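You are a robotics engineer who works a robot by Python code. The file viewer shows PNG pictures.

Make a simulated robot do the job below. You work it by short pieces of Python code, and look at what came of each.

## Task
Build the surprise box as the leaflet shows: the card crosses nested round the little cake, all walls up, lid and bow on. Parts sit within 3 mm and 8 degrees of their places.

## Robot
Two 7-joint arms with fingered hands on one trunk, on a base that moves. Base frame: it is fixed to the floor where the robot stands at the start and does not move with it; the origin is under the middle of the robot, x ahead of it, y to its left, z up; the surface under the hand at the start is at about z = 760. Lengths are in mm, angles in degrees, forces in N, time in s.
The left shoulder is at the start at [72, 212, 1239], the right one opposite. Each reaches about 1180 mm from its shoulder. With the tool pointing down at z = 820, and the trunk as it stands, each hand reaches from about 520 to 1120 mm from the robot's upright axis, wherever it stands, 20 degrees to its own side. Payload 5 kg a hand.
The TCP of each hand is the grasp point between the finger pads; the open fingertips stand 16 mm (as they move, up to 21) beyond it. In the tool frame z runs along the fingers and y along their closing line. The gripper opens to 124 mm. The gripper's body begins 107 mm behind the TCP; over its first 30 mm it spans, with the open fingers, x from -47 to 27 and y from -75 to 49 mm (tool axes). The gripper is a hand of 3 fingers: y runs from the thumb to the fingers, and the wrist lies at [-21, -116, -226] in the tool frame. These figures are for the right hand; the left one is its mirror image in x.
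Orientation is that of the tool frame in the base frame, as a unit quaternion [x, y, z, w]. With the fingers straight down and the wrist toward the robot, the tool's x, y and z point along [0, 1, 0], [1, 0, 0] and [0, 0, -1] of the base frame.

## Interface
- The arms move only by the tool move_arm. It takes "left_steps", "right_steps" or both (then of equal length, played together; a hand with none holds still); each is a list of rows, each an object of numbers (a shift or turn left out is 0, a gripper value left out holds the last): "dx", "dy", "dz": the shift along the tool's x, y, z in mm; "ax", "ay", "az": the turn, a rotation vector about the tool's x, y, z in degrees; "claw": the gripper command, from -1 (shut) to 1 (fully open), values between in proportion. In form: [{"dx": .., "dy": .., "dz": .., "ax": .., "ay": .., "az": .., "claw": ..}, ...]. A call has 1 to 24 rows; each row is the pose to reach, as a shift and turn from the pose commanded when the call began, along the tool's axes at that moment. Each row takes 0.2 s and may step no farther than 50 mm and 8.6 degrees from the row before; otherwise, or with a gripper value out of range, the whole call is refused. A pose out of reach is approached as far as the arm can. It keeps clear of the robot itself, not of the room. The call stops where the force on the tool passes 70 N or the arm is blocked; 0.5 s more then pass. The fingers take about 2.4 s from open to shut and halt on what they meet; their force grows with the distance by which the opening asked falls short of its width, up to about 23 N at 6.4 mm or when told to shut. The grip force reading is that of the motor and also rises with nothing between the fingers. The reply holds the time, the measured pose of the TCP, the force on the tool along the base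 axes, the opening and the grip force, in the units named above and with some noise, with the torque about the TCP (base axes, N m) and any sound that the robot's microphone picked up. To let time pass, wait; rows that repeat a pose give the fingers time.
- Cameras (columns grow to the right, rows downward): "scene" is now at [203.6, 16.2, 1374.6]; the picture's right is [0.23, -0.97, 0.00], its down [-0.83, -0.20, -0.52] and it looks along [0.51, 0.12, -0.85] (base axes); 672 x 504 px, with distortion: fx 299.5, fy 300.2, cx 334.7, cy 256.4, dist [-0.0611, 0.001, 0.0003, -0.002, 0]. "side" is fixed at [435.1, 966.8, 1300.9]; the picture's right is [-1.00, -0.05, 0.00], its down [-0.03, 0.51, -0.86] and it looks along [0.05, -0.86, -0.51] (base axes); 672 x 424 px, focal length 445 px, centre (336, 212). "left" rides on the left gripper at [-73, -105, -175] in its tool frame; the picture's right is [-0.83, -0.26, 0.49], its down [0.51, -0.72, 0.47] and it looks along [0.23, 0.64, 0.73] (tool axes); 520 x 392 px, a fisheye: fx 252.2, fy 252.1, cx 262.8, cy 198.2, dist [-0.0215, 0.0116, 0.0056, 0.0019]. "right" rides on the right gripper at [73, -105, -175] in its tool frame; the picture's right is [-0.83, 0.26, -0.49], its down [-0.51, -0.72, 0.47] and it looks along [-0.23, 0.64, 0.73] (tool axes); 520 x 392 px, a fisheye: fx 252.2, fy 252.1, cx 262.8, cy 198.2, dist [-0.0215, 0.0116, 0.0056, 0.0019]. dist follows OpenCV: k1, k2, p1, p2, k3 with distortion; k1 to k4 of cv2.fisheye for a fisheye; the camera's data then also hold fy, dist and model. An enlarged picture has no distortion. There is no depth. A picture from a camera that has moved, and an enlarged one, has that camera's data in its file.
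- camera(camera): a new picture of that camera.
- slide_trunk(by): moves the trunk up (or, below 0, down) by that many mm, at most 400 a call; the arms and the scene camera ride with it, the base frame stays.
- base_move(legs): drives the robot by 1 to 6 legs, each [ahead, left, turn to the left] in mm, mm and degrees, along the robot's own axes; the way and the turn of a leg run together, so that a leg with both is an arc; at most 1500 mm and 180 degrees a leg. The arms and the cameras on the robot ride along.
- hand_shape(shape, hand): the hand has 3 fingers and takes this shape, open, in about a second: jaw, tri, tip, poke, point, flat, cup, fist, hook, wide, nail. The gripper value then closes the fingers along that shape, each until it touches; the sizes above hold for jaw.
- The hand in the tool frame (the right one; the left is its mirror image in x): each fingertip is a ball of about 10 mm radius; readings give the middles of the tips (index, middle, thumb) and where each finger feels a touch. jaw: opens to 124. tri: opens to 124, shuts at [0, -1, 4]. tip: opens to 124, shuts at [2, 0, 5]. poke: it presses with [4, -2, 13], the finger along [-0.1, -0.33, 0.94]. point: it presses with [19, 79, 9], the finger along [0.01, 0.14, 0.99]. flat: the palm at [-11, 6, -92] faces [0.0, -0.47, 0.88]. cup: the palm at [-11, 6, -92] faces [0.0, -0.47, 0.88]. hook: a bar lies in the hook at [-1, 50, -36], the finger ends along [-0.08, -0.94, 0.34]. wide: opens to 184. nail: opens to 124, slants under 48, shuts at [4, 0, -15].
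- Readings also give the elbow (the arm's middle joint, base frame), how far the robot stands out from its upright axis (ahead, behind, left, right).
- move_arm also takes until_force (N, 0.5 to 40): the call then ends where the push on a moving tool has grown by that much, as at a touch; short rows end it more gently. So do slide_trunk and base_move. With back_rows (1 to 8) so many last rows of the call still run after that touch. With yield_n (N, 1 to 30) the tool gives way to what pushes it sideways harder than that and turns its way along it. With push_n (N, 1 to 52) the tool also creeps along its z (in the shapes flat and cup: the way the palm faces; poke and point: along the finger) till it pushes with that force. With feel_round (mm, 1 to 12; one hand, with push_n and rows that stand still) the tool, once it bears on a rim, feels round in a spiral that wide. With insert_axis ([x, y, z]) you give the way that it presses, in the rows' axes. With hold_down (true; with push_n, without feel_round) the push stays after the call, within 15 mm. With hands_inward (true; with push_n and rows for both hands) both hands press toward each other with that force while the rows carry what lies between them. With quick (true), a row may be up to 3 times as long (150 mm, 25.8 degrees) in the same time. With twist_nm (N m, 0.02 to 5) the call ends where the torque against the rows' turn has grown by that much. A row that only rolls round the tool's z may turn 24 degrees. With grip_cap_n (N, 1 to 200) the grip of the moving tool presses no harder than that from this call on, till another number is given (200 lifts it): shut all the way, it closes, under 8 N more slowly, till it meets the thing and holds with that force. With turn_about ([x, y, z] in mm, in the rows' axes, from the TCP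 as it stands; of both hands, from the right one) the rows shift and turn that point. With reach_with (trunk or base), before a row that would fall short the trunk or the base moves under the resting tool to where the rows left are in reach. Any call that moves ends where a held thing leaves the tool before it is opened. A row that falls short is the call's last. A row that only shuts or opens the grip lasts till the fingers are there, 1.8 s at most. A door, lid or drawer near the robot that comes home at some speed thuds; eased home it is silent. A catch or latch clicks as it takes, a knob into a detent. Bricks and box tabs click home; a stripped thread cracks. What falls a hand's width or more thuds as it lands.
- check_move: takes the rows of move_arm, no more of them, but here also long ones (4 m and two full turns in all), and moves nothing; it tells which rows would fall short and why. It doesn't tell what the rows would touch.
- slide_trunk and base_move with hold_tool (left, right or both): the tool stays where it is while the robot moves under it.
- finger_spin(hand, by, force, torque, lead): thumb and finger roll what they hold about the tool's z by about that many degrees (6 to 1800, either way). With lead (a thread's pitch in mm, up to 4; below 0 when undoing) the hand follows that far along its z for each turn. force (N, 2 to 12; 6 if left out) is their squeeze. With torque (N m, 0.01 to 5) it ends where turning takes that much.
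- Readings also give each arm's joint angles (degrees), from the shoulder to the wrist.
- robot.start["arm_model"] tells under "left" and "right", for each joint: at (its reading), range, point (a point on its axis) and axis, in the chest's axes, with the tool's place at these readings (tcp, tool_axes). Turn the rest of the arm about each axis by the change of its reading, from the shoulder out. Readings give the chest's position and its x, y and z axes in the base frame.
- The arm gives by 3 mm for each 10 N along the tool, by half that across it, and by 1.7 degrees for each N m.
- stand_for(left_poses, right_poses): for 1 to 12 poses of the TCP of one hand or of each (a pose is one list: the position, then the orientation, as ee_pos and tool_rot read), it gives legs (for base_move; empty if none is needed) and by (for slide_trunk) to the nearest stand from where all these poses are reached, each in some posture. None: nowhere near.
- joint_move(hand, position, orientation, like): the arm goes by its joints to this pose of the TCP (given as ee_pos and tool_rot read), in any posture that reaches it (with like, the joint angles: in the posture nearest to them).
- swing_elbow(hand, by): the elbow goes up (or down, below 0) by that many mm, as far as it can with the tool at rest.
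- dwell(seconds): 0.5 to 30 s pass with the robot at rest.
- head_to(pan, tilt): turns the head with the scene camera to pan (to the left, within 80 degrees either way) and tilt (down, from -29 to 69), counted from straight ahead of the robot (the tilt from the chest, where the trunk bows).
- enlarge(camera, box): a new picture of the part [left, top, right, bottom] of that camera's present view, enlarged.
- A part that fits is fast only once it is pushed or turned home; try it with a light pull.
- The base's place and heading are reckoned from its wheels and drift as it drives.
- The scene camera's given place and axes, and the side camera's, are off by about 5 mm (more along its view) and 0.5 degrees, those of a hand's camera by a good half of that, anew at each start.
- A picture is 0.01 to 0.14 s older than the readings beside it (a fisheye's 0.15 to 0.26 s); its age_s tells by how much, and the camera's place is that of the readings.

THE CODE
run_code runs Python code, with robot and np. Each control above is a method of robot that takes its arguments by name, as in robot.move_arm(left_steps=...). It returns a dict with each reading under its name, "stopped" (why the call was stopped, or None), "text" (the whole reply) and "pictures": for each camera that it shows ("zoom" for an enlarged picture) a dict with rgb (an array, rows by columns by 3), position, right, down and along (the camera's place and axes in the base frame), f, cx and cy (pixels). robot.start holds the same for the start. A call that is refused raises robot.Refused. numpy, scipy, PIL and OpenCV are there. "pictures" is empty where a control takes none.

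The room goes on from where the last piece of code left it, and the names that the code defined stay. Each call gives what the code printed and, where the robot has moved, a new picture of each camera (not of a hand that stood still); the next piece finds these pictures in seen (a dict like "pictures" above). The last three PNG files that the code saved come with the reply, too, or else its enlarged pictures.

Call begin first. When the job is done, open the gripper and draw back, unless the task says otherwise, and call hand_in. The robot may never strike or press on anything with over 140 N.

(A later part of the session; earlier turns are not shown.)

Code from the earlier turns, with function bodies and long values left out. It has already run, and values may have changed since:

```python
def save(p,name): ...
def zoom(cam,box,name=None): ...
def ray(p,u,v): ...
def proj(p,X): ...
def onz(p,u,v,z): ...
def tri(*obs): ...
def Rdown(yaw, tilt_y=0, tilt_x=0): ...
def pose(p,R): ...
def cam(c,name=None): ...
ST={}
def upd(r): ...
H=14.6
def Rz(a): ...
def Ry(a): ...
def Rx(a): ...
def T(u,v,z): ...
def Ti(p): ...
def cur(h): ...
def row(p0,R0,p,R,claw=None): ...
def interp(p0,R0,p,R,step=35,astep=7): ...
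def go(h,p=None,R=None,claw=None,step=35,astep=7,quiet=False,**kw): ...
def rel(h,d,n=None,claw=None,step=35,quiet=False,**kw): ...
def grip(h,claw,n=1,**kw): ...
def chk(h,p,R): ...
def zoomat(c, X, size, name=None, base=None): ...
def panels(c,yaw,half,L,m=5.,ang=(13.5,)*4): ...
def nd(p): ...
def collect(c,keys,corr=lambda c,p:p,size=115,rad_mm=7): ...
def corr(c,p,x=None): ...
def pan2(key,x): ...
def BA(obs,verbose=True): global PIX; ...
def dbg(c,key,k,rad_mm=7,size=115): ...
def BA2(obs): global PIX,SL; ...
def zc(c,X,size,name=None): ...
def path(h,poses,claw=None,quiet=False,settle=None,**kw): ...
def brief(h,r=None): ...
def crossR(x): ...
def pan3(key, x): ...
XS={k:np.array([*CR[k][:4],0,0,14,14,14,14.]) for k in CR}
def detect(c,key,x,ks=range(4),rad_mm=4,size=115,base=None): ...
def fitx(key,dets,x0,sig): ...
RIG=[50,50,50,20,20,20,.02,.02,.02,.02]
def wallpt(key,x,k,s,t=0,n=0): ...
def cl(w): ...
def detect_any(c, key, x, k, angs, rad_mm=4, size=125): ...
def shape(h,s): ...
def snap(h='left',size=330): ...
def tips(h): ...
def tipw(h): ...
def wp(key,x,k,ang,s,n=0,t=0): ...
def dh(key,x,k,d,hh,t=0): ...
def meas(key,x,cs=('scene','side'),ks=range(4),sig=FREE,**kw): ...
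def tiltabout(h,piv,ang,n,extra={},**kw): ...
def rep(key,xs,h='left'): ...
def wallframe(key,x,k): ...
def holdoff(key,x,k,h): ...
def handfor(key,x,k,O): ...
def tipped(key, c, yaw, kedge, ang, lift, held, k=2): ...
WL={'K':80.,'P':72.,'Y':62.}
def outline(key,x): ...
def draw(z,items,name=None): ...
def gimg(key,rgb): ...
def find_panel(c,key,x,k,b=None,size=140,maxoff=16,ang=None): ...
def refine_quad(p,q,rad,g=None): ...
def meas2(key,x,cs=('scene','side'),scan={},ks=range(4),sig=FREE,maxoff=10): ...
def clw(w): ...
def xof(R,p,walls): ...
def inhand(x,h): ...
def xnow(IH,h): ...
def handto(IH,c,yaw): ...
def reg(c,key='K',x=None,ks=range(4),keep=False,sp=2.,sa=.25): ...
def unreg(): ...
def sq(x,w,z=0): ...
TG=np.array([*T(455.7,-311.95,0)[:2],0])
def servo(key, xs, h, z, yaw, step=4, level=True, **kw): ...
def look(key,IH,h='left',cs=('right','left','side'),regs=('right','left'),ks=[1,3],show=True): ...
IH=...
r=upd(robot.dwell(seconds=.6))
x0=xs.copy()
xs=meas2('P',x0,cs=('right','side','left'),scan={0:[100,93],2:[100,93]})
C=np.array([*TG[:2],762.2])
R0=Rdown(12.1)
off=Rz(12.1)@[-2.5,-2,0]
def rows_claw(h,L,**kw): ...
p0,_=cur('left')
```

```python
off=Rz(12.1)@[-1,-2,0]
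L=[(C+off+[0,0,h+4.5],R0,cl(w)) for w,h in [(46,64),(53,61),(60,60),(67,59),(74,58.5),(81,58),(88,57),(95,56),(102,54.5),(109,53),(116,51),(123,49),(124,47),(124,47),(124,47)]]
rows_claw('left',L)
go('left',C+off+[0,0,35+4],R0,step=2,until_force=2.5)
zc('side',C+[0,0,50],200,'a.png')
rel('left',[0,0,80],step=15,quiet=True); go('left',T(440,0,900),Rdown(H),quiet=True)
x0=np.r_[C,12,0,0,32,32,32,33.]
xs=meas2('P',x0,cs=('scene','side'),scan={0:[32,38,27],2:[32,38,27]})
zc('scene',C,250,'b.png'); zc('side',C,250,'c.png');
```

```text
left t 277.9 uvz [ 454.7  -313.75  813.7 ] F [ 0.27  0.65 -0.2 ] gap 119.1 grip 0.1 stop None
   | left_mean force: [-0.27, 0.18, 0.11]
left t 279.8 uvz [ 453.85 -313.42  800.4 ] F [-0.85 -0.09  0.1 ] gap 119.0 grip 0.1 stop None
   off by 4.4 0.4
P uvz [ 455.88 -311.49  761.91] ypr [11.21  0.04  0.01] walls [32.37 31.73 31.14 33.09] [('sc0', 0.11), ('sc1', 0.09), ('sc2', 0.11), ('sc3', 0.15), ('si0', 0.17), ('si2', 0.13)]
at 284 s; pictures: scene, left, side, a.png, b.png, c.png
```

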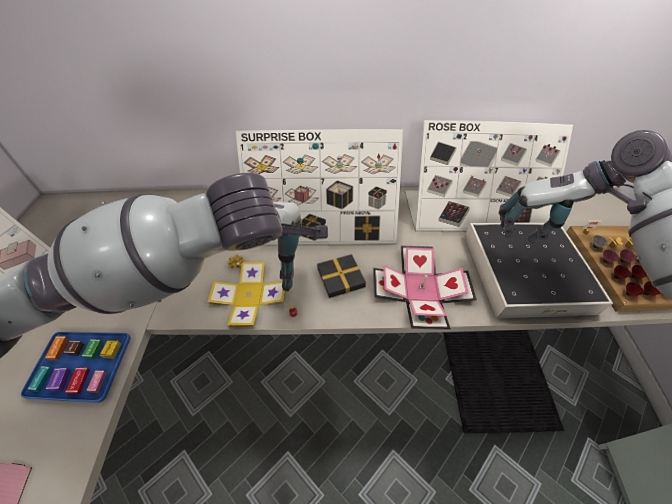

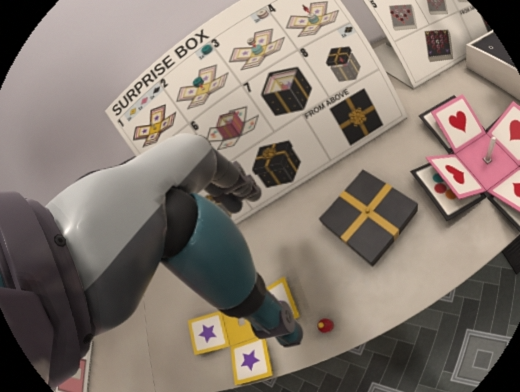

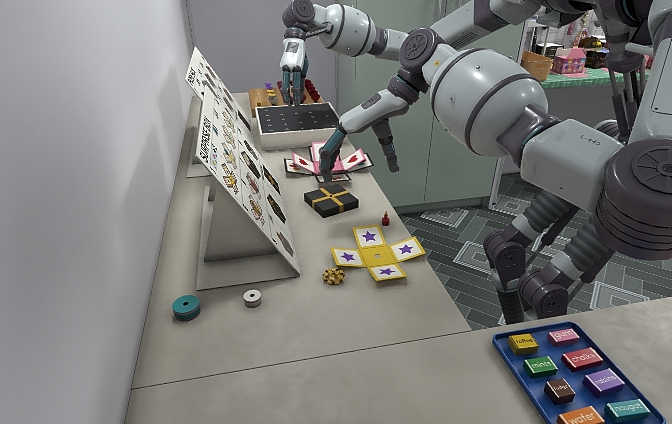

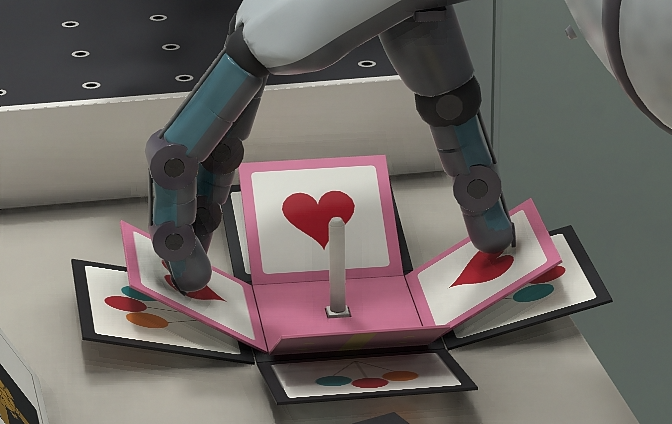

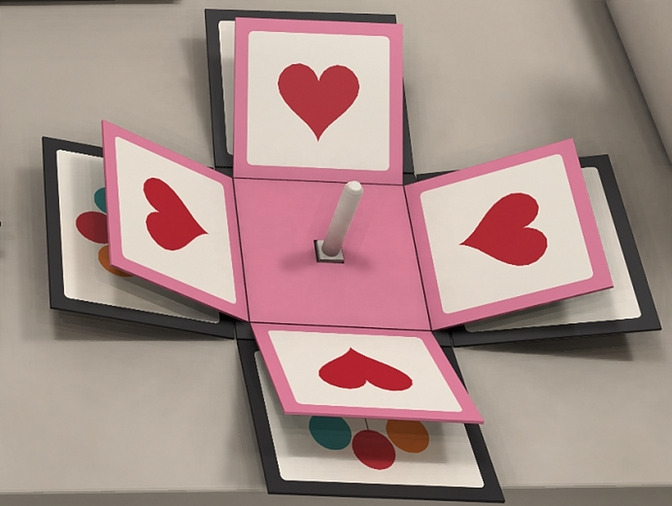

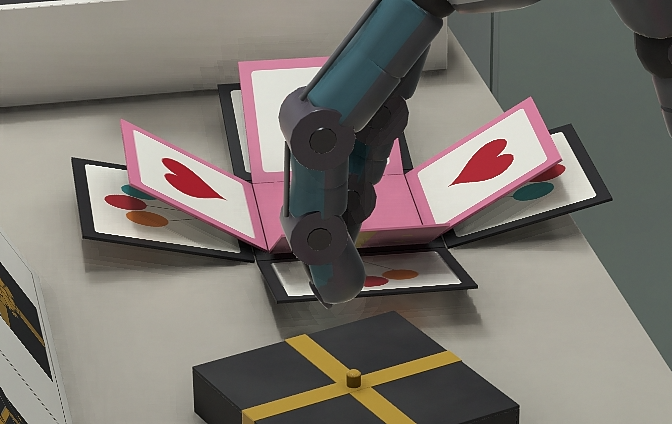

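```python
XS['P']=xs.copy()
go('left',T(400,200,870),Rdown(H,0,3),claw=cl(68),quiet=True)
XS['Y']=meas2('Y',XS['Y'],cs=('scene','side')); x=XS['Y'].copy(); x[4:6]=0
xl=meas2('Y',x,cs=('left',))
R3=Rdown(x[3],0,2); grip('left',cl(68),2); tp=tips('left'); fm=tp[:2].mean(0)*[0,1,1]
go('left',dh('Y',x,2,-12,45)-R3@fm,R3,quiet=True); go('left',dh('Y',x,2,-12,24)-R3@fm,R3,step=8)
xl=meas2('Y',x,cs=('left',),sig=RIG); print(np.array([Ti(a) for a in tipw('left')]),Ti(wallpt('Y',xl,2,62)),Ti(wallpt('Y',xl,2,0)))
zc('side',dh('Y',x,2,20,10),200,'a.png');
```

```text
off by 4.1 0.4
Y uvz [437.14 120.97 760.69] ypr [15.12 -0.02 -0.02] walls [14.03 14.02 14.08 13.95] [('sc0', 0.04), ('sc1', 0.05), ('sc2', 0.07), ('sc3', 0.03), ('si0', 0.03), ('si1', 0.03), ('si2', 0.04), ('si3', 0.72)]
Y uvz [438.3  119.9  759.47] ypr [15.17 -0.02  0.09] walls [13.92 14.02 13.94 13.98] [('le0', 0.03), ('le1', 0.02), ('le2', 0.02), ('le3', 0.03)]
left t 286.2 uvz [395.67 199.92 869.6 ] F [ 0.21 -0.37 -0.1 ] gap 67.6 grip 0.0 stop None
   | left_mean force: [0.01, -0.37, 0.47]
   off by 2.9 0.3
left t 288.4 uvz [377.22 121.95 788.8 ] F [-0.48  0.54 -0.2 ] gap 67.6 grip 0.0 stop None
   | left_mean force: [-0.33, 0.26, 0.09]
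   off by 3.7 0.4
Y uvz [437.34 119.66 760.39] ypr [15.13 -0.38 -0.1 ] walls [14.03 14.02 14.08 13.95] [('le2', 0.3), ('le3', 0.07)]
[[420.09 113.9  781.88]
 [419.96 137.8  782.33]
 [332.11 122.27 785.6 ]] [346.1  118.85 774.87] [406.34 119.37 760.19]
at 288 s; pictures: scene, left, side, a.png
```

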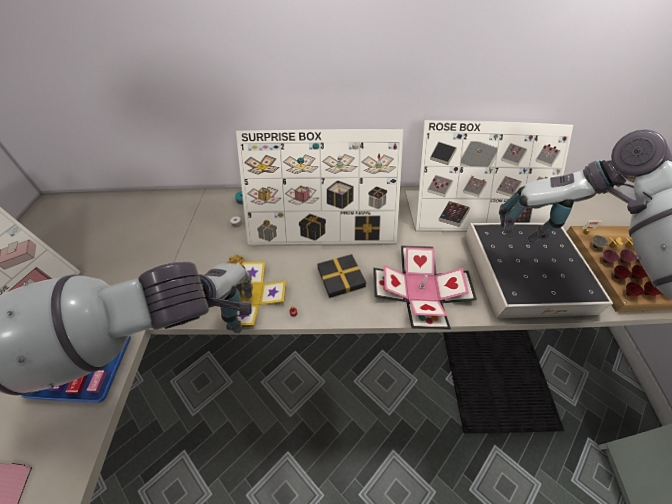

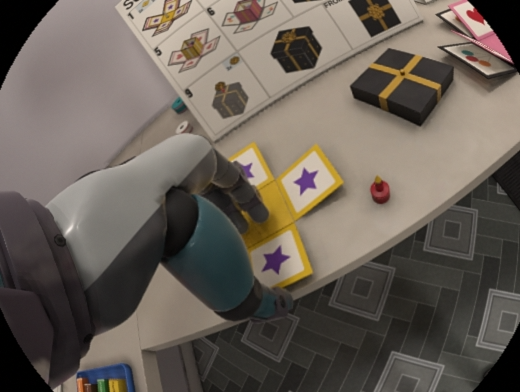

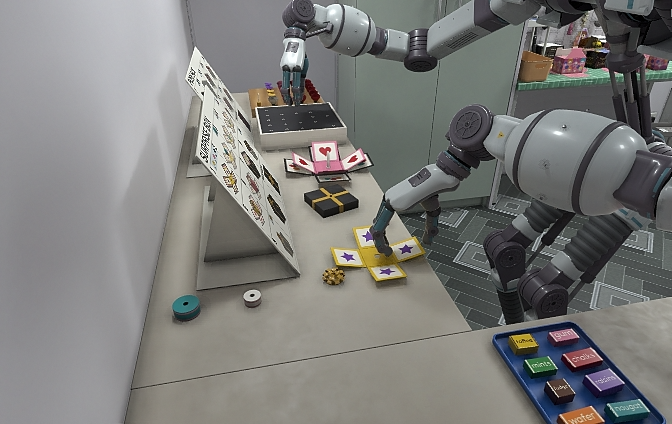

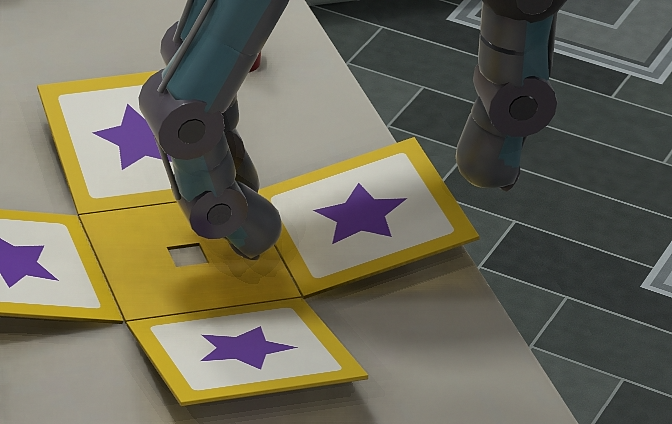

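```python
rel('left',T(0,-3,-5),quiet=True)
r=rel('left',[0,0,-9],n=9,until_force=3)
r=grip('left',cl(68),4,push_n=4)
r=grip('left',cl(40),2,push_n=4,grip_cap_n=2.5); print(np.array([Ti(a) for a in tipw('left')]))
zc('side',dh('Y',x,2,20,10),200,'a.png');
if ST['left_finger_gap']>47:
    tp=tips('left'); fm=tp[:2].mean(0)*[0,1,1]
    tiltabout('left',fm,10,6,push_n=3.5); print(np.array([Ti(a) for a in tipw('left')]))
    zc('side',dh('Y',x,2,20,10),200,'b.png');
```

```text
left t 291.6 uvz [378.34 119.9  778.4 ] F [-0.74 -0.84  0.8 ] gap 68.1 grip 0.0 stop stopped in row 9 (left hand): the force on the tool changed by as much as was asked; the commanded pose now lies on the row's line, as far along as the tool got
   | left_touch: [[-13.0, 47.9, 16.3], -, -]
   | stopped in row 9 (left hand): the force on the tool changed by as much as was asked; the commanded pose now lies on the row's line, as far along as the tool got
left t 292.9 uvz [378.53 119.85 778.  ] F [-0.07  0.12  3.5 ] gap 68.0 grip 0.1 stop None
   | left_mean force: [-0.57, 0.23, 3.26]
   | left_touch: [[-13.6, 46.1, 15.5], [10.6, 42.6, 16.2], -]
left t 293.9 uvz [378.27 119.61 777.9 ] F [-0.6   0.47  3.8 ] gap 54.7 grip 2.8 stop None
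   | left_mean force: [-0.67, -0.23, 3.89]
   | left_touch: [[-13.3, 38.7, 15.8], -, [-0.2, -29.9, 2.2]]
[[414.99 111.13 772.07]
 [413.43 136.22 771.74]
 [338.97 119.76 774.31]]
left t 295.9 uvz [379.62 119.26 783.7 ] F [ 0.46 -0.22  3.6 ] gap 46.8 grip 2.3 stop None
   | left_touch: [[-12.7, 33.2, 16.1], -, -]
[[410.09 111.83 772.53]
 [409.14 134.33 772.89]
 [346.52 118.07 786.95]]
at 296 s; pictures: scene, left, side, a.png, b.png
```

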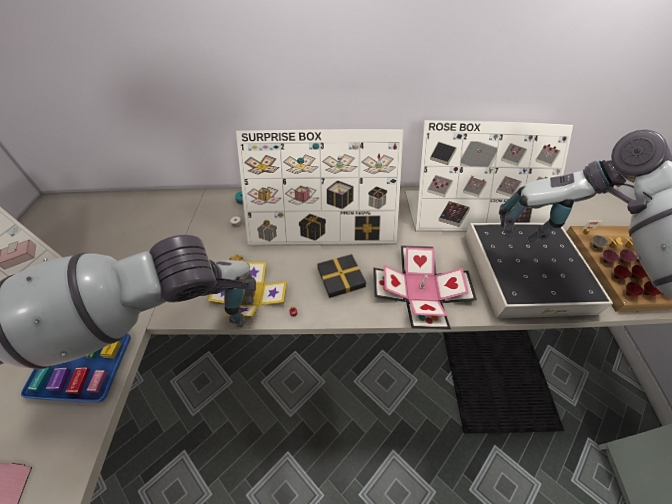

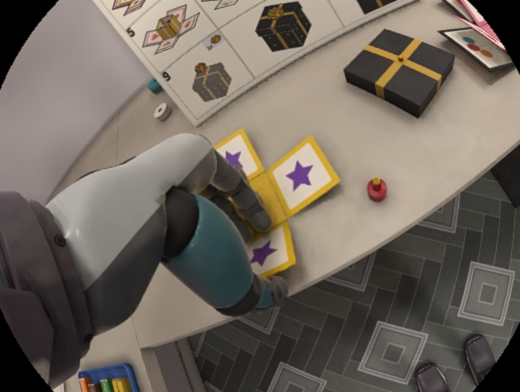

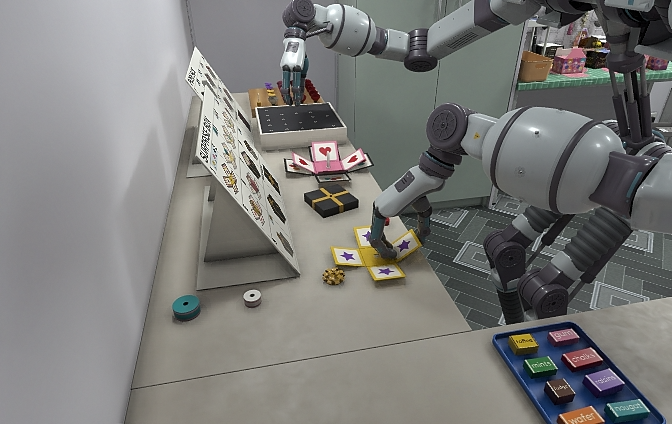

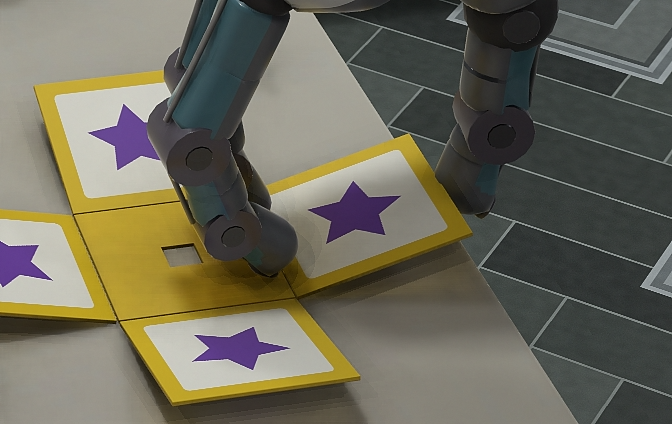

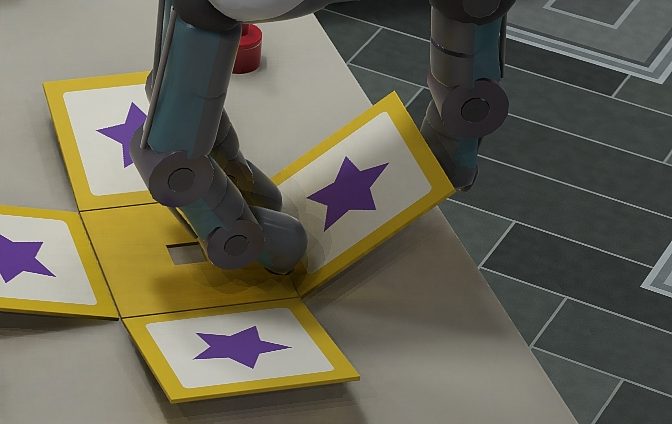

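```python
tp=tips('left'); fm=tp[:2].mean(0)*[0,1,1]
tiltabout('left',fm,4,3,push_n=3)
p0,R0_=cur('left'); g0=ST['left_finger_gap']; y=R0_[:,1]
rows_claw('left',[(p0+[0,0,2.5],R0_,cl(g0+4)),(p0+[0,0,3.5]-y*3,R0_,cl(g0+10)),(p0+[0,0,4]-y*6,R0_,cl(g0+16)),(p0+[0,0,4]-y*8,R0_,cl(g0+20)),(p0+[0,0,4]-y*8,R0_,cl(g0+20)),(p0+[0,0,4]-y*8,R0_,cl(g0+20))])
rel('left',T(0,0,70),step=15,quiet=True)
go('left',T(330,200,880),Rdown(H,0,-20),claw=cl(35),quiet=True)
x0=x.copy(); x0[8]=38
xs=meas2('Y',x0,cs=('scene','side'),scan={2:[38,31,45]}); print(ST['left_elbow'])
zc('side',xs[:3],250,'a.png');
```

```text
left t 297.1 uvz [380.19 120.25 783.6 ] F [-1.09  0.18  2.4 ] gap 41.5 grip 2.6 stop None
   | left_touch: [[-13.3, 29.6, 15.8], [16.4, 26.5, 14.8], -]
left t 298.6 uvz [372.35 120.33 789.7 ] F [ 0.7  -0.49  0.8 ] gap 59.9 grip 0.0 stop None
   | left_mean force: [0.05, -0.09, 0.4]
   off by 37.9 14.5
Y uvz [433.46 121.52 760.68] ypr [15.93 -0.1  -0.02] walls [13.89 13.98 46.31 14.  ] [('sc0', 0.05), ('sc1', 0.13), ('sc2', 0.1), ('sc3', 0.03), ('si0', 0.02), ('si1', 0.05), ('si2', 0.17), ('si3', 0.07)]
[-143.3, 556.6, 1132.9]
at 301 s; pictures: scene, left, side, a.png
```

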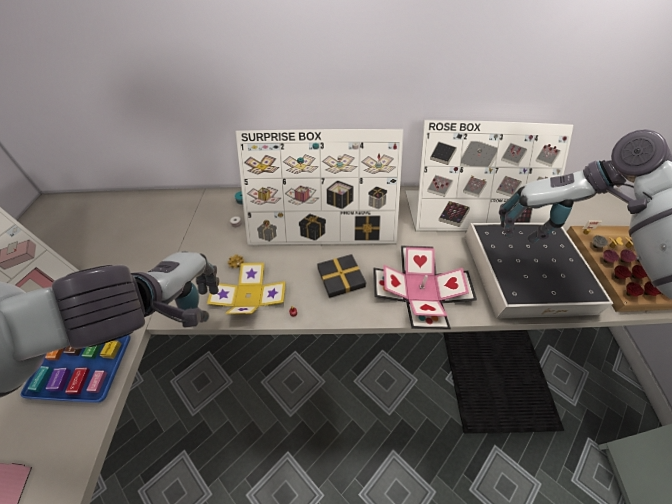

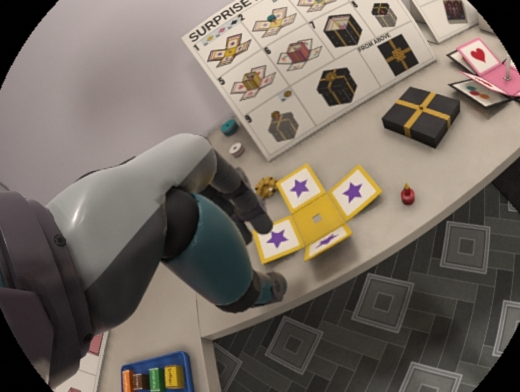

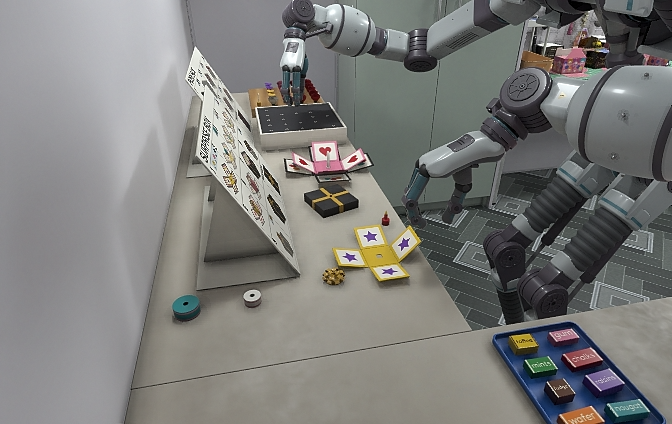

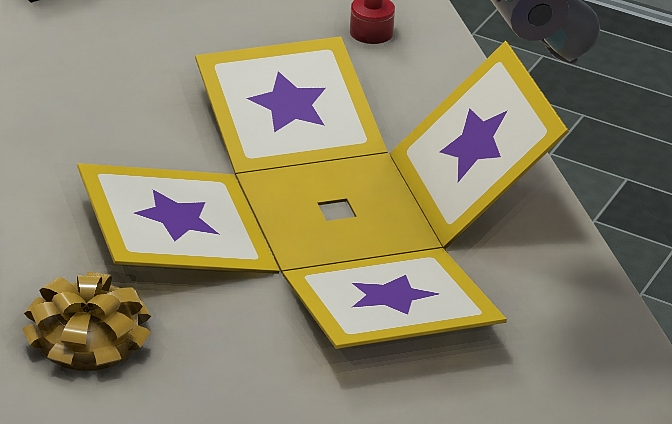

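```python
XS['Y']=xs.copy(); x=xs.copy(); x[4:6]=0
r=go('left',T(400,150,900),Rdown(H,0,-10)); print(r['text'][-400:])
r=go('left',T(400,150,900),Rdown(H,0,-10))
pp=wallpt('Y',x,2,49,0,-.75); print(Ti(pp))
for tl in (-10,-18,-25,-30):
    Rp=Rdown(x[3],0,tl); print(tl,chk('left',pp-Rp@[0,0,45],Rp).split('\n')[0],'|',chk('left',pp-Rp@[0,0,4.5],Rp).split('\n')[0])
print(ST['left_joint angles'],ST['left_elbow'])
```

```text
left t 302.7 uvz [399.56 149.41 896.8 ] F [-0.17 -0.27 -0.1 ] gap 37.0 grip 0.0 stop None
   | left_mean force: [0.35, 0.14, 0.4]
   off by 3.3 0.1
4, -51.1]
right_elbow: [230.1, -642.6, 992.4]
left joints allow a turn about the tool's z of: [250.0, -50.0]
trunk travel left (down, up): [-433.0, 131.0]
robot x, y, heading: [-146.1, -133.4, 14.6]
stands out: [744.0, 260.0, 735.0, 689.0]
chest position: [-94.6, -120.4, 1247.7]
chest axes: [[0.8606, 0.2229, -0.458], [-0.2507, 0.9681, 0.0001], [0.4434, 0.1147, 0.8889]]
head pan, tilt: [-0.1, 50.0]
left t 303.3 uvz [399.44 149.34 901.7 ] F [ 0.76  0.53 -0.3 ] gap 37.0 grip 0.0 stop None
   | left_mean force: [-0.08, -0.21, 0.27]
[368.09 120.   795.59]
-10 every row is in reach | every row is in reach
-18 every row is in reach | every row is in reach
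-25 left hand would fall short: row 1 (row 1: joint 4 at its end (1 is at the shoulder); short by 41.0 mm and 7.0 degrees; the last pose is in reach with the trunk moved by 50.0 mm; with reach_with the robot looks for a place from which the rows are in reach) | every row is in reach
-30 left hand would fall short: row 1 (row 1: joint 4 at its end (1 is at the shoulder); short by 51.0 mm and 11.0 degrees; another posture of the arm reaches the last pose; with reach_with the robot looks for a place from which the rows are in reach) | every row is in reach
[69.4, 70.8, -60.3, 140.8, 23.9, -73.3, 72.6] [-106.5, 551.1, 1110.3]
at 303 s; pictures: scene, left, side
```

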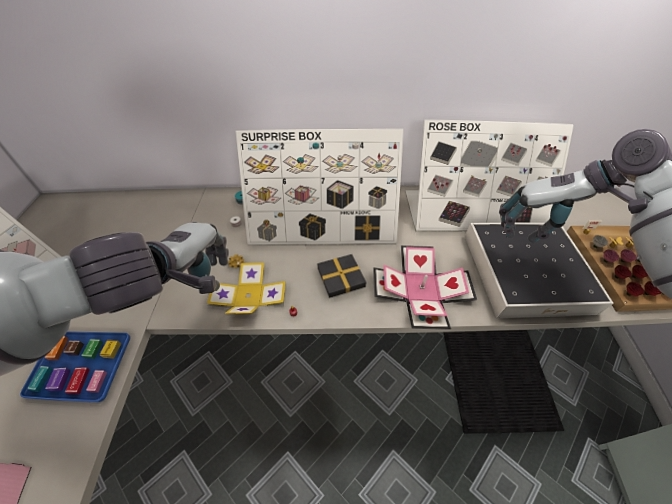

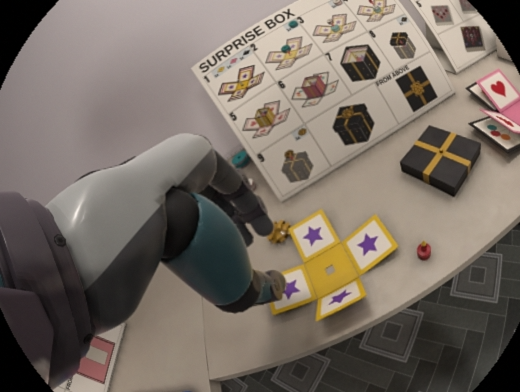

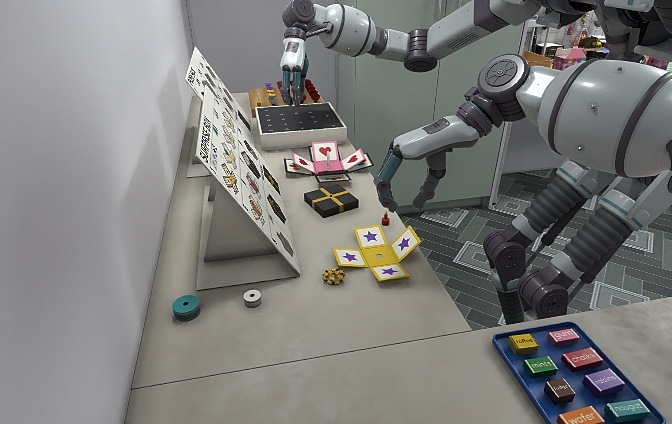

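```python
Rp=Rdown(x[3],0,-18)
go('left',pp-Rp@[0,0,50],Rp,quiet=True); go('left',pp-Rp@[0,0,28],Rp,step=8)
xl=meas2('Y',x,cs=('left',),sig=RIG,ks=[0,3])
go('left',pp-Rp@[0,0,4.5]+[0,0,1.5],Rp,step=6)
zc('side',pp,200,'a.png');
r=grip('left',cl(18),2,grip_cap_n=7)
r=grip('left',-1,3,grip_cap_n=7); print(tips('left').tolist())
zc('side',pp,200,'b.png');
```

```text
off by 18.8 1.9
left t 305.7 uvz [359.2  119.83 822.3 ] F [ 0.39 -0.1  -0.2 ] gap 37.2 grip 0.1 stop None
   | left_mean force: [-0.12, 0.1, -0.36]
Y uvz [433.38 121.23 760.24] ypr [15.92 -0.09  0.06] walls [13.89 13.98 46.31 14.  ] [('le3', 0.01)]
left t 307.0 uvz [365.05 120.06 801.5 ] F [-0.15 -0.17 -0.3 ] gap 37.2 grip 0.0 stop None
   | left_mean force: [0.11, 0.49, 0.1]
left t 308.9 uvz [365.12 119.94 801.5 ] F [0.37 0.21 0.  ] gap 16.8 grip 0.0 stop None
   | left_mean force: [0.17, 0.08, -0.08]
left t 310.4 uvz [366.32 118.59 804.1 ] F [ 1.13 -1.22  1.4 ] gap 0.5 grip 7.2 stop None
   | left_mean force: [0.18, -0.05, 0.8]
   | left_touch: [[-9.0, 0.5, 8.3], [16.3, 0.7, 7.7], [-1.5, -5.0, -3.0]]
[[-9.0, 8.9, 5.7], [15.3, 9.6, 5.0], [0.0, -11.7, 2.9]]
at 310 s; pictures: scene, left, side, a.png, b.png
```

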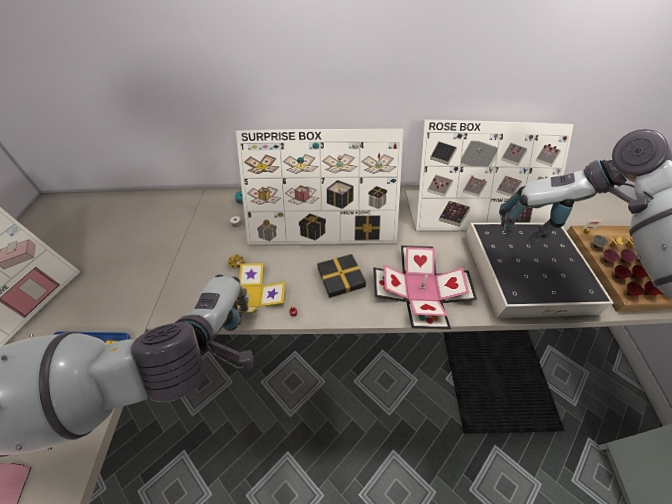

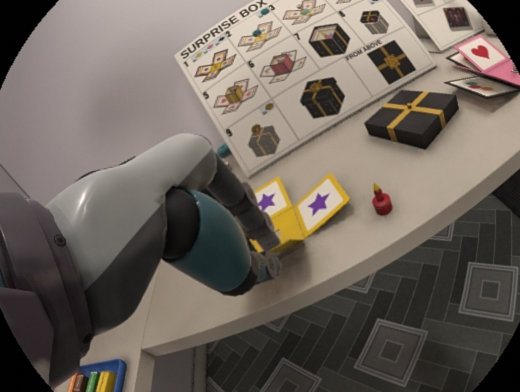

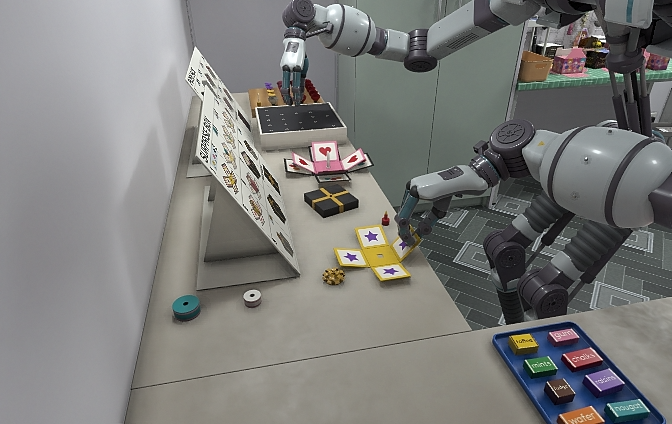

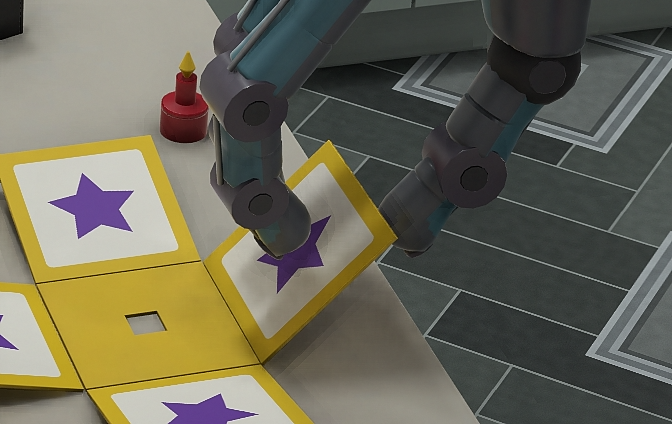

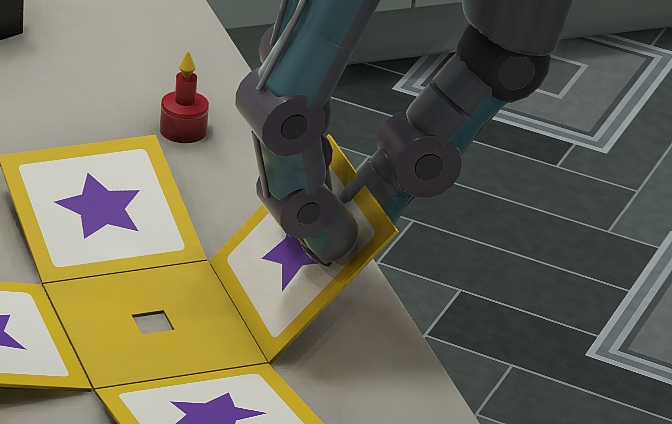

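```python
p0,Rc=cur('left')
path('left',[(p0+T(du,0,dz),Rc) for du,dz in [(2,2),(4,4),(6,6),(9,8),(12,10),(15,12),(18,13.5),(20,15),(21,16)]])
x0=x.copy(); x0[8]=75
xs=meas2('Y',x0,cs=('scene','side'),ks=[0,1,3],maxoff=16)
def rep(key,xs,h='left'):
    pp=tipw(h); pin=(pp[0]+pp[1])/4+pp[2]/2; hg=wallpt(key,xs,2,0); dd=crossR(xs).T@(pin-hg); a=np.degrees(np.arctan2(dd[2],-dd[0]))
    print('far tip',Ti(wallpt(key,xs,0,WL[key])),'hinge',Ti(hg),'held hinge angle',a.round(1),'s',np.hypot(dd[0],dd[2]).round(1),'t',dd[1].round(1)); xs[8]=a
rep('Y',xs); zc('side',xs[:3]+[0,0,20],250,'a.png');
```

```text
left t 312.9 uvz [387.34 120.35 818.6 ] F [ 0.37  0.21 -0.1 ] gap 0.0 grip 6.7 stop None
   | left_mean force: [-0.32, -0.34, 0.39]
   | left_touch: [[-7.9, -1.4, 4.3], [16.4, -0.1, 3.9], [0.1, -1.7, 3.7]]
Y uvz [432.44 120.73 763.22] ypr [14.81  4.76 -0.06] walls [13.99 14.   75.   13.74] [('sc0', 0.26), ('sc3', 0.04), ('si0', 0.07), ('si1', 0.02), ('si3', 0.04)]
far tip [524.54 121.09 770.58] hinge [401.55 120.61 765.8 ] held hinge angle 69.1 s 50.4 t 1.7
at 313 s; pictures: scene, left, side, a.png
```

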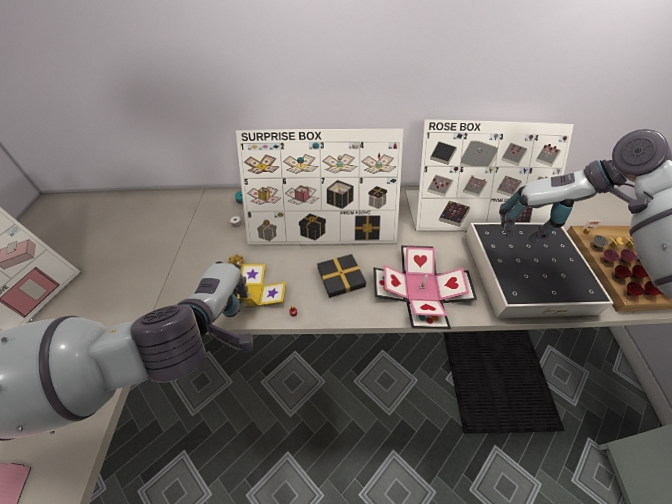

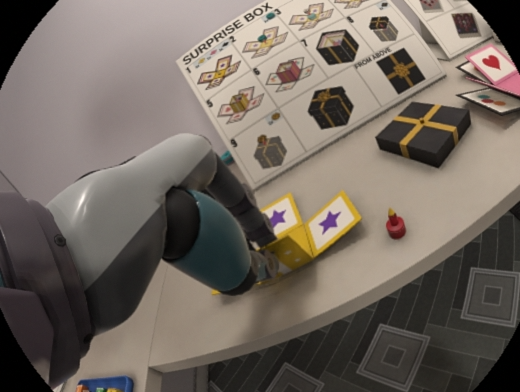

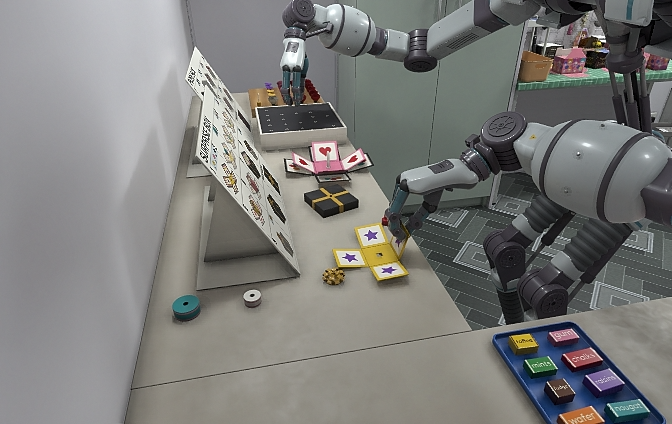

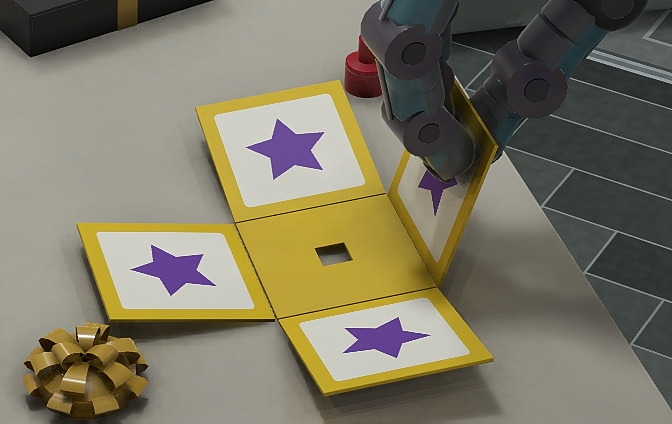

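```python
rel('left',T(-9,0,0),n=2,quiet=True); rel('left',T(0,190,0),step=14,quiet=True); rel('left',T(125,20,0),step=14,quiet=True)
rel('left',T(0,0,30),step=5)
x0=xs.copy(); x0[:3]+=T(112,210,20); x0[4]=22
xs=meas2('Y',x0,cs=('scene','side'),ks=[0,1,3],maxoff=18); rep('Y',xs); zc('side',xs[:3]+[0,0,20],250,'a.png');
```

```text
left t 321.3 uvz [502.22 330.48 848.8 ] F [0.05 0.19 0.  ] gap 0.0 grip 6.9 stop None
   | left_mean force: [-0.27, 0.01, -0.16]
   | left_touch: [[-8.5, -2.0, 4.1], [16.5, -0.3, 3.3], [0.0, -1.7, 3.5]]
Y uvz [543.82 330.36 791.  ] ypr [13.93  7.48 -0.27] walls [13.79 13.84 69.12 13.73] [('si0', 0.03), ('si1', 0.02), ('si3', 0.03)]
far tip [636.17 329.35 793.78] hinge [513.08 330.72 795.04] held hinge angle 70.3 s 50.5 t 1.4
at 321 s; pictures: scene, left, side, a.png
```

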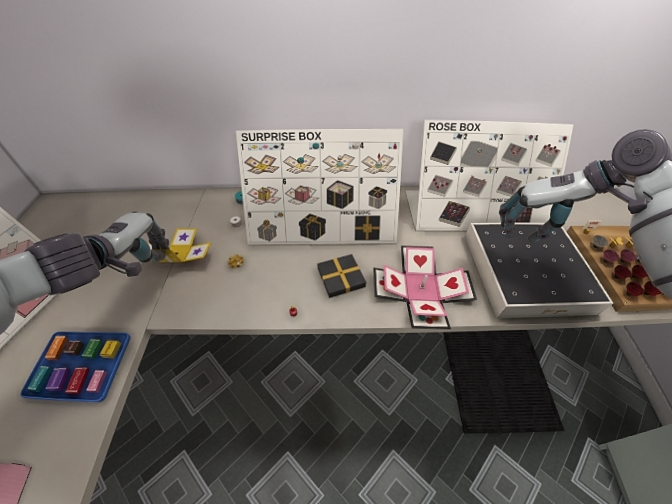

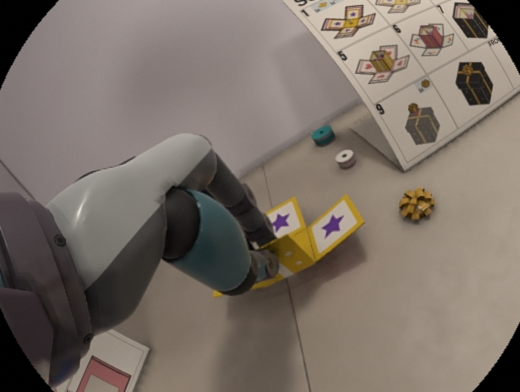

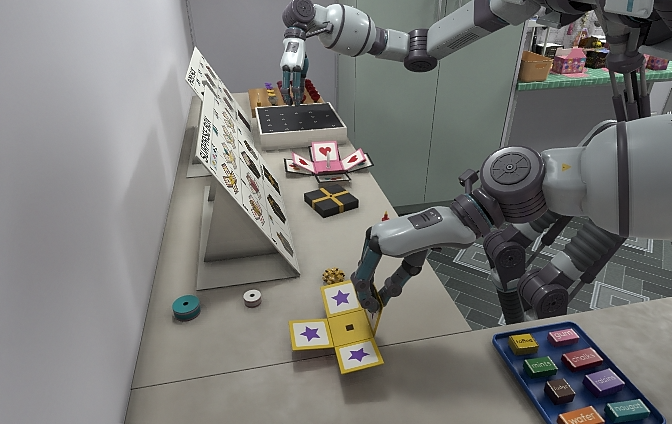

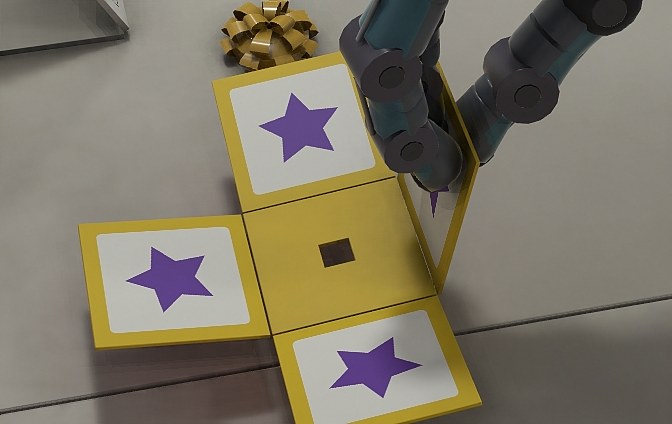

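```python
O=holdoff('Y',xs,2,'left'); c0=T(560,335,760.7); yaw=14; hd=float(xs[8])
for k in (1,3): print(k,chk('left',*handfor('Y',tipped('Y',c0,yaw,k,55,3,hd),2,O)).split('\n')[0])
go('left',*handfor('Y',tipped('Y',c0,yaw,1,3,12,hd),2,O),step=8,quiet=True)
P=[handfor('Y',tipped('Y',c0,yaw,1,a,l,hd),2,O) for a,l in [(7,8),(11,5),(15,4)]+[(a,3.5) for a in range(19,56,4)]]
path('left',P); print(ST['left_elbow'])
x0=tipped('Y',c0,yaw,1,55,3.5,hd); x0[[6,7,9]]=[14,52,14]
xs=meas2('Y',x0,cs=('scene','side'),ks=[0,1,3],maxoff=14); rep('Y',xs); zc('side',xs[:3]+[0,0,20],250,'a.png');
```

```text
1 every row is in reach
3 every row is in reach
left t 325.8 uvz [511.65 389.3  819.4 ] F [-0.78 -0.21 -0.2 ] gap 0.0 grip 6.1 stop None
   | left_mean force: [0.15, -0.09, -0.2]
   | left_touch: [[-8.3, -0.7, 4.8], [15.8, 0.0, 3.5], [0.0, -2.3, 3.9]]
[-250.6, 502.4, 1024.7]
Y uvz [559.78 345.26 787.06] ypr [ 10.79   2.74 -54.8 ] walls [13.55 54.66 70.33 13.06] [('si0', 0.09), ('si1', 0.07), ('si3', 0.02)]
far tip [651.94 351.01 791.05] hinge [528.88 347.32 788.54] held hinge angle 66.2 s 50.6 t 1.1
at 326 s; pictures: scene, left, side, a.png
```

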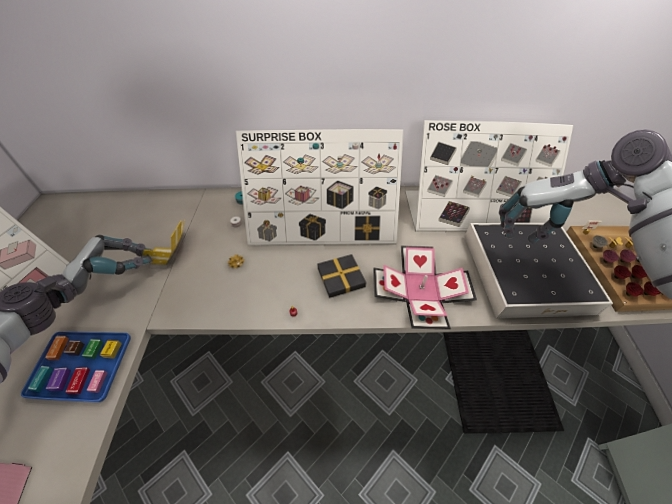

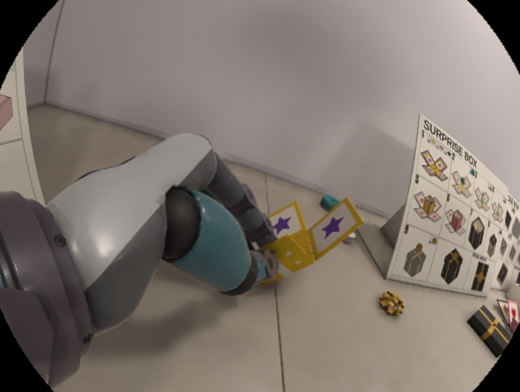

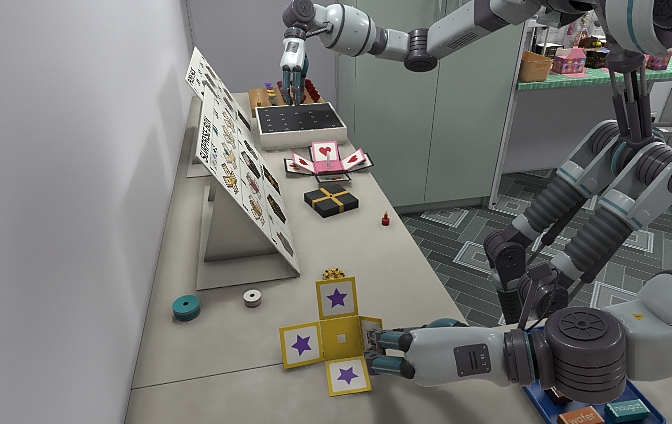

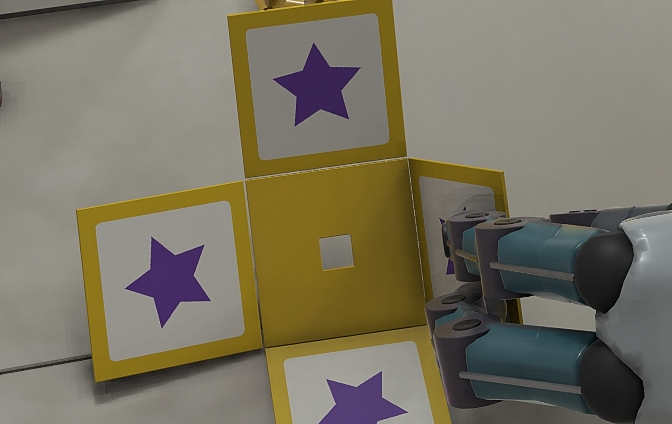

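```python
P=[handfor('Y',tipped('Y',c0,yaw,1,a,l,hd),2,O) for a,l in [(50,6),(44,8),(38,8),(32,8),(26,8),(20,8),(14,8),(8,8),(2,8)]]+[handfor('Y',tipped('Y',c0,yaw,3,a,l,hd),2,O) for a,l in [(4,8),(10,7),(15,6),(20,5.5),(25,5.5),(30,5.5),(35,5.5)]]
path('left',P); print(ST['left_elbow'],ST['left_joint angles'])
x0=tipped('Y',c0,yaw,3,35,5,hd); x0[[6,7,9]]=[14,54,32]
xs=meas2('Y',x0,cs=('scene','side','left'),ks=[0,1,3],maxoff=14); rep('Y',xs); print(wallpt('Y',xs,3,0,-30)[2],wallpt('Y',xs,3,0,30)[2])
zc('side',xs[:3]+[0,0,20],250,'a.png');
```

```text
left t 329.5 uvz [512.12 298.65 826.6 ] F [-0.71 -0.74 -0.1 ] gap 0.0 grip 6.1 stop None
   | left_mean force: [0.03, -0.32, 0.36]
   | left_touch: [[-7.5, -1.0, 4.1], [15.5, 0.7, 3.4], [-0.8, -1.1, 4.0]]
[-117.3, 532.8, 1064.4] [58.0, 67.2, -60.8, 122.1, -13.8, -67.1, 55.9]
Y uvz [559.73 330.08 780.91] ypr [17.54  4.07 34.9 ] walls [14.   55.45 70.33 34.47] [('sc1', 1.09), ('sc3', 0.51), ('le3', 0.29)]
far tip [651.85 326.22 786.71] hinge [528.85 328.5  783.11] held hinge angle 65.7 s 51.2 t 1.3
765.3486064934277 761.0887971612625
at 330 s; pictures: scene, left, side, a.png
```

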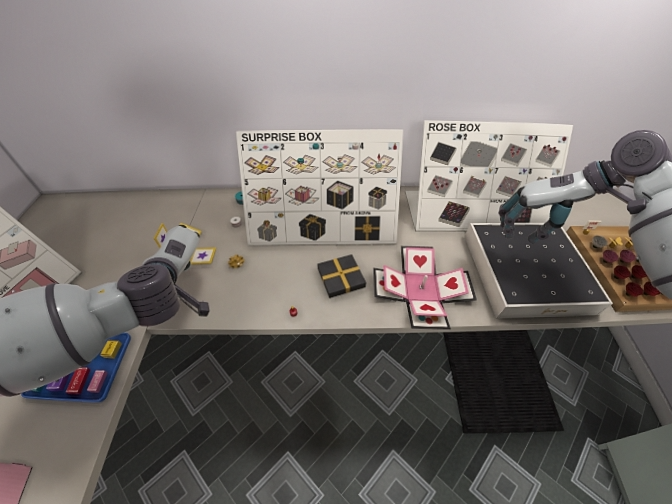

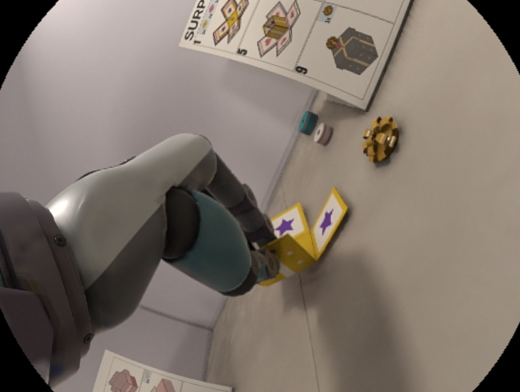

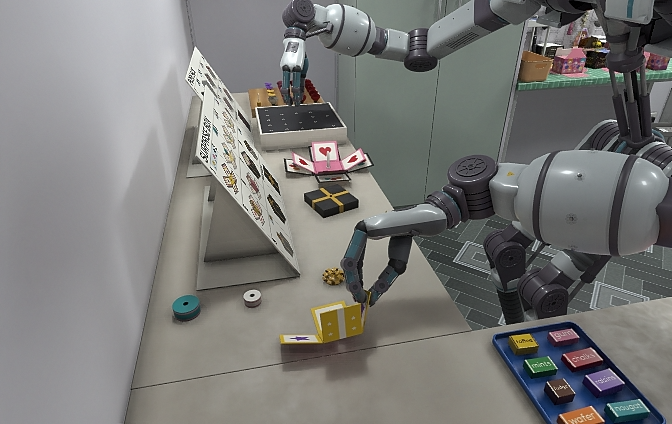

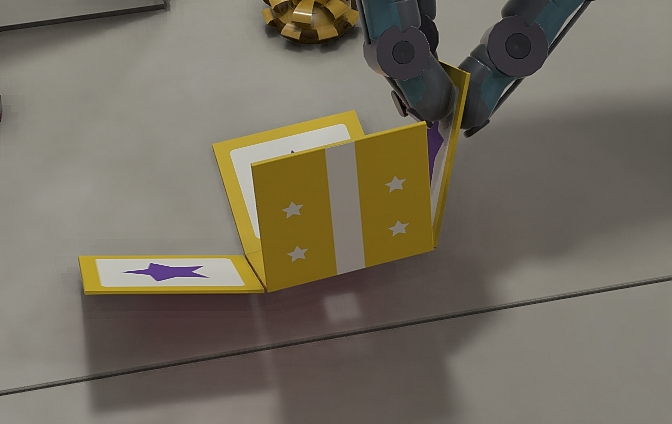

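```python
P=[handfor('Y',tipped('Y',c0,yaw,3,a,5.5,hd),2,O) for a in (39,43,47,51,54)]
print('camera at end',Ti(P[-1][0]+P[-1][1]@[-73,-105,-175]))
path('left',P); print(ST['left_elbow'])
P=[handfor('Y',tipped('Y',c0,yaw,3,a,8,hd),2,O) for a in (49,43,37,31,25,19,13,7,0)]
path('left',P)
x0=tipped('Y',c0,yaw,3,0,5,hd); x0[[6,7,9]]=[14,54,53]; x0[4]=5
xs=meas2('Y',x0,cs=('scene','side','left'),ks=[0,1,3],maxoff=10); rep('Y',xs)
zc('side',xs[:3]+[0,0,20],250,'a.png');
```

```text
camera at end [341.27 145.18 823.18]
left t 331.1 uvz [510.42 281.84 821.8 ] F [-0.46  0.22 -0.8 ] gap 0.0 grip 6.8 stop None
   | left_mean force: [-0.21, 0.42, -0.14]
   | left_touch: [[-8.6, -0.7, 3.9], [15.9, 0.4, 4.0], [-0.9, -1.6, 3.9]]
[-78.3, 516.7, 1019.3]
left t 333.4 uvz [510.16 333.99 819.3 ] F [-0.26  1.    0.  ] gap 0.0 grip 6.6 stop None
   | left_mean force: [0.0, 0.11, -0.04]
   | left_touch: [[-8.5, -1.3, 4.2], [15.8, 0.0, 4.7], [-1.4, -2.3, 3.6]]
Y uvz [557.23 333.33 763.82] ypr [14.05  5.84 -0.2 ] walls [13.82 54.   70.33 54.86] [('sc0', 0.06), ('si0', 0.08), ('si3', 0.09)]
far tip [649.46 332.49 769.27] hinge [526.39 333.62 766.98] held hinge angle 65.3 s 50.6 t 1.0
at 333 s; pictures: scene, left, side, a.png
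```

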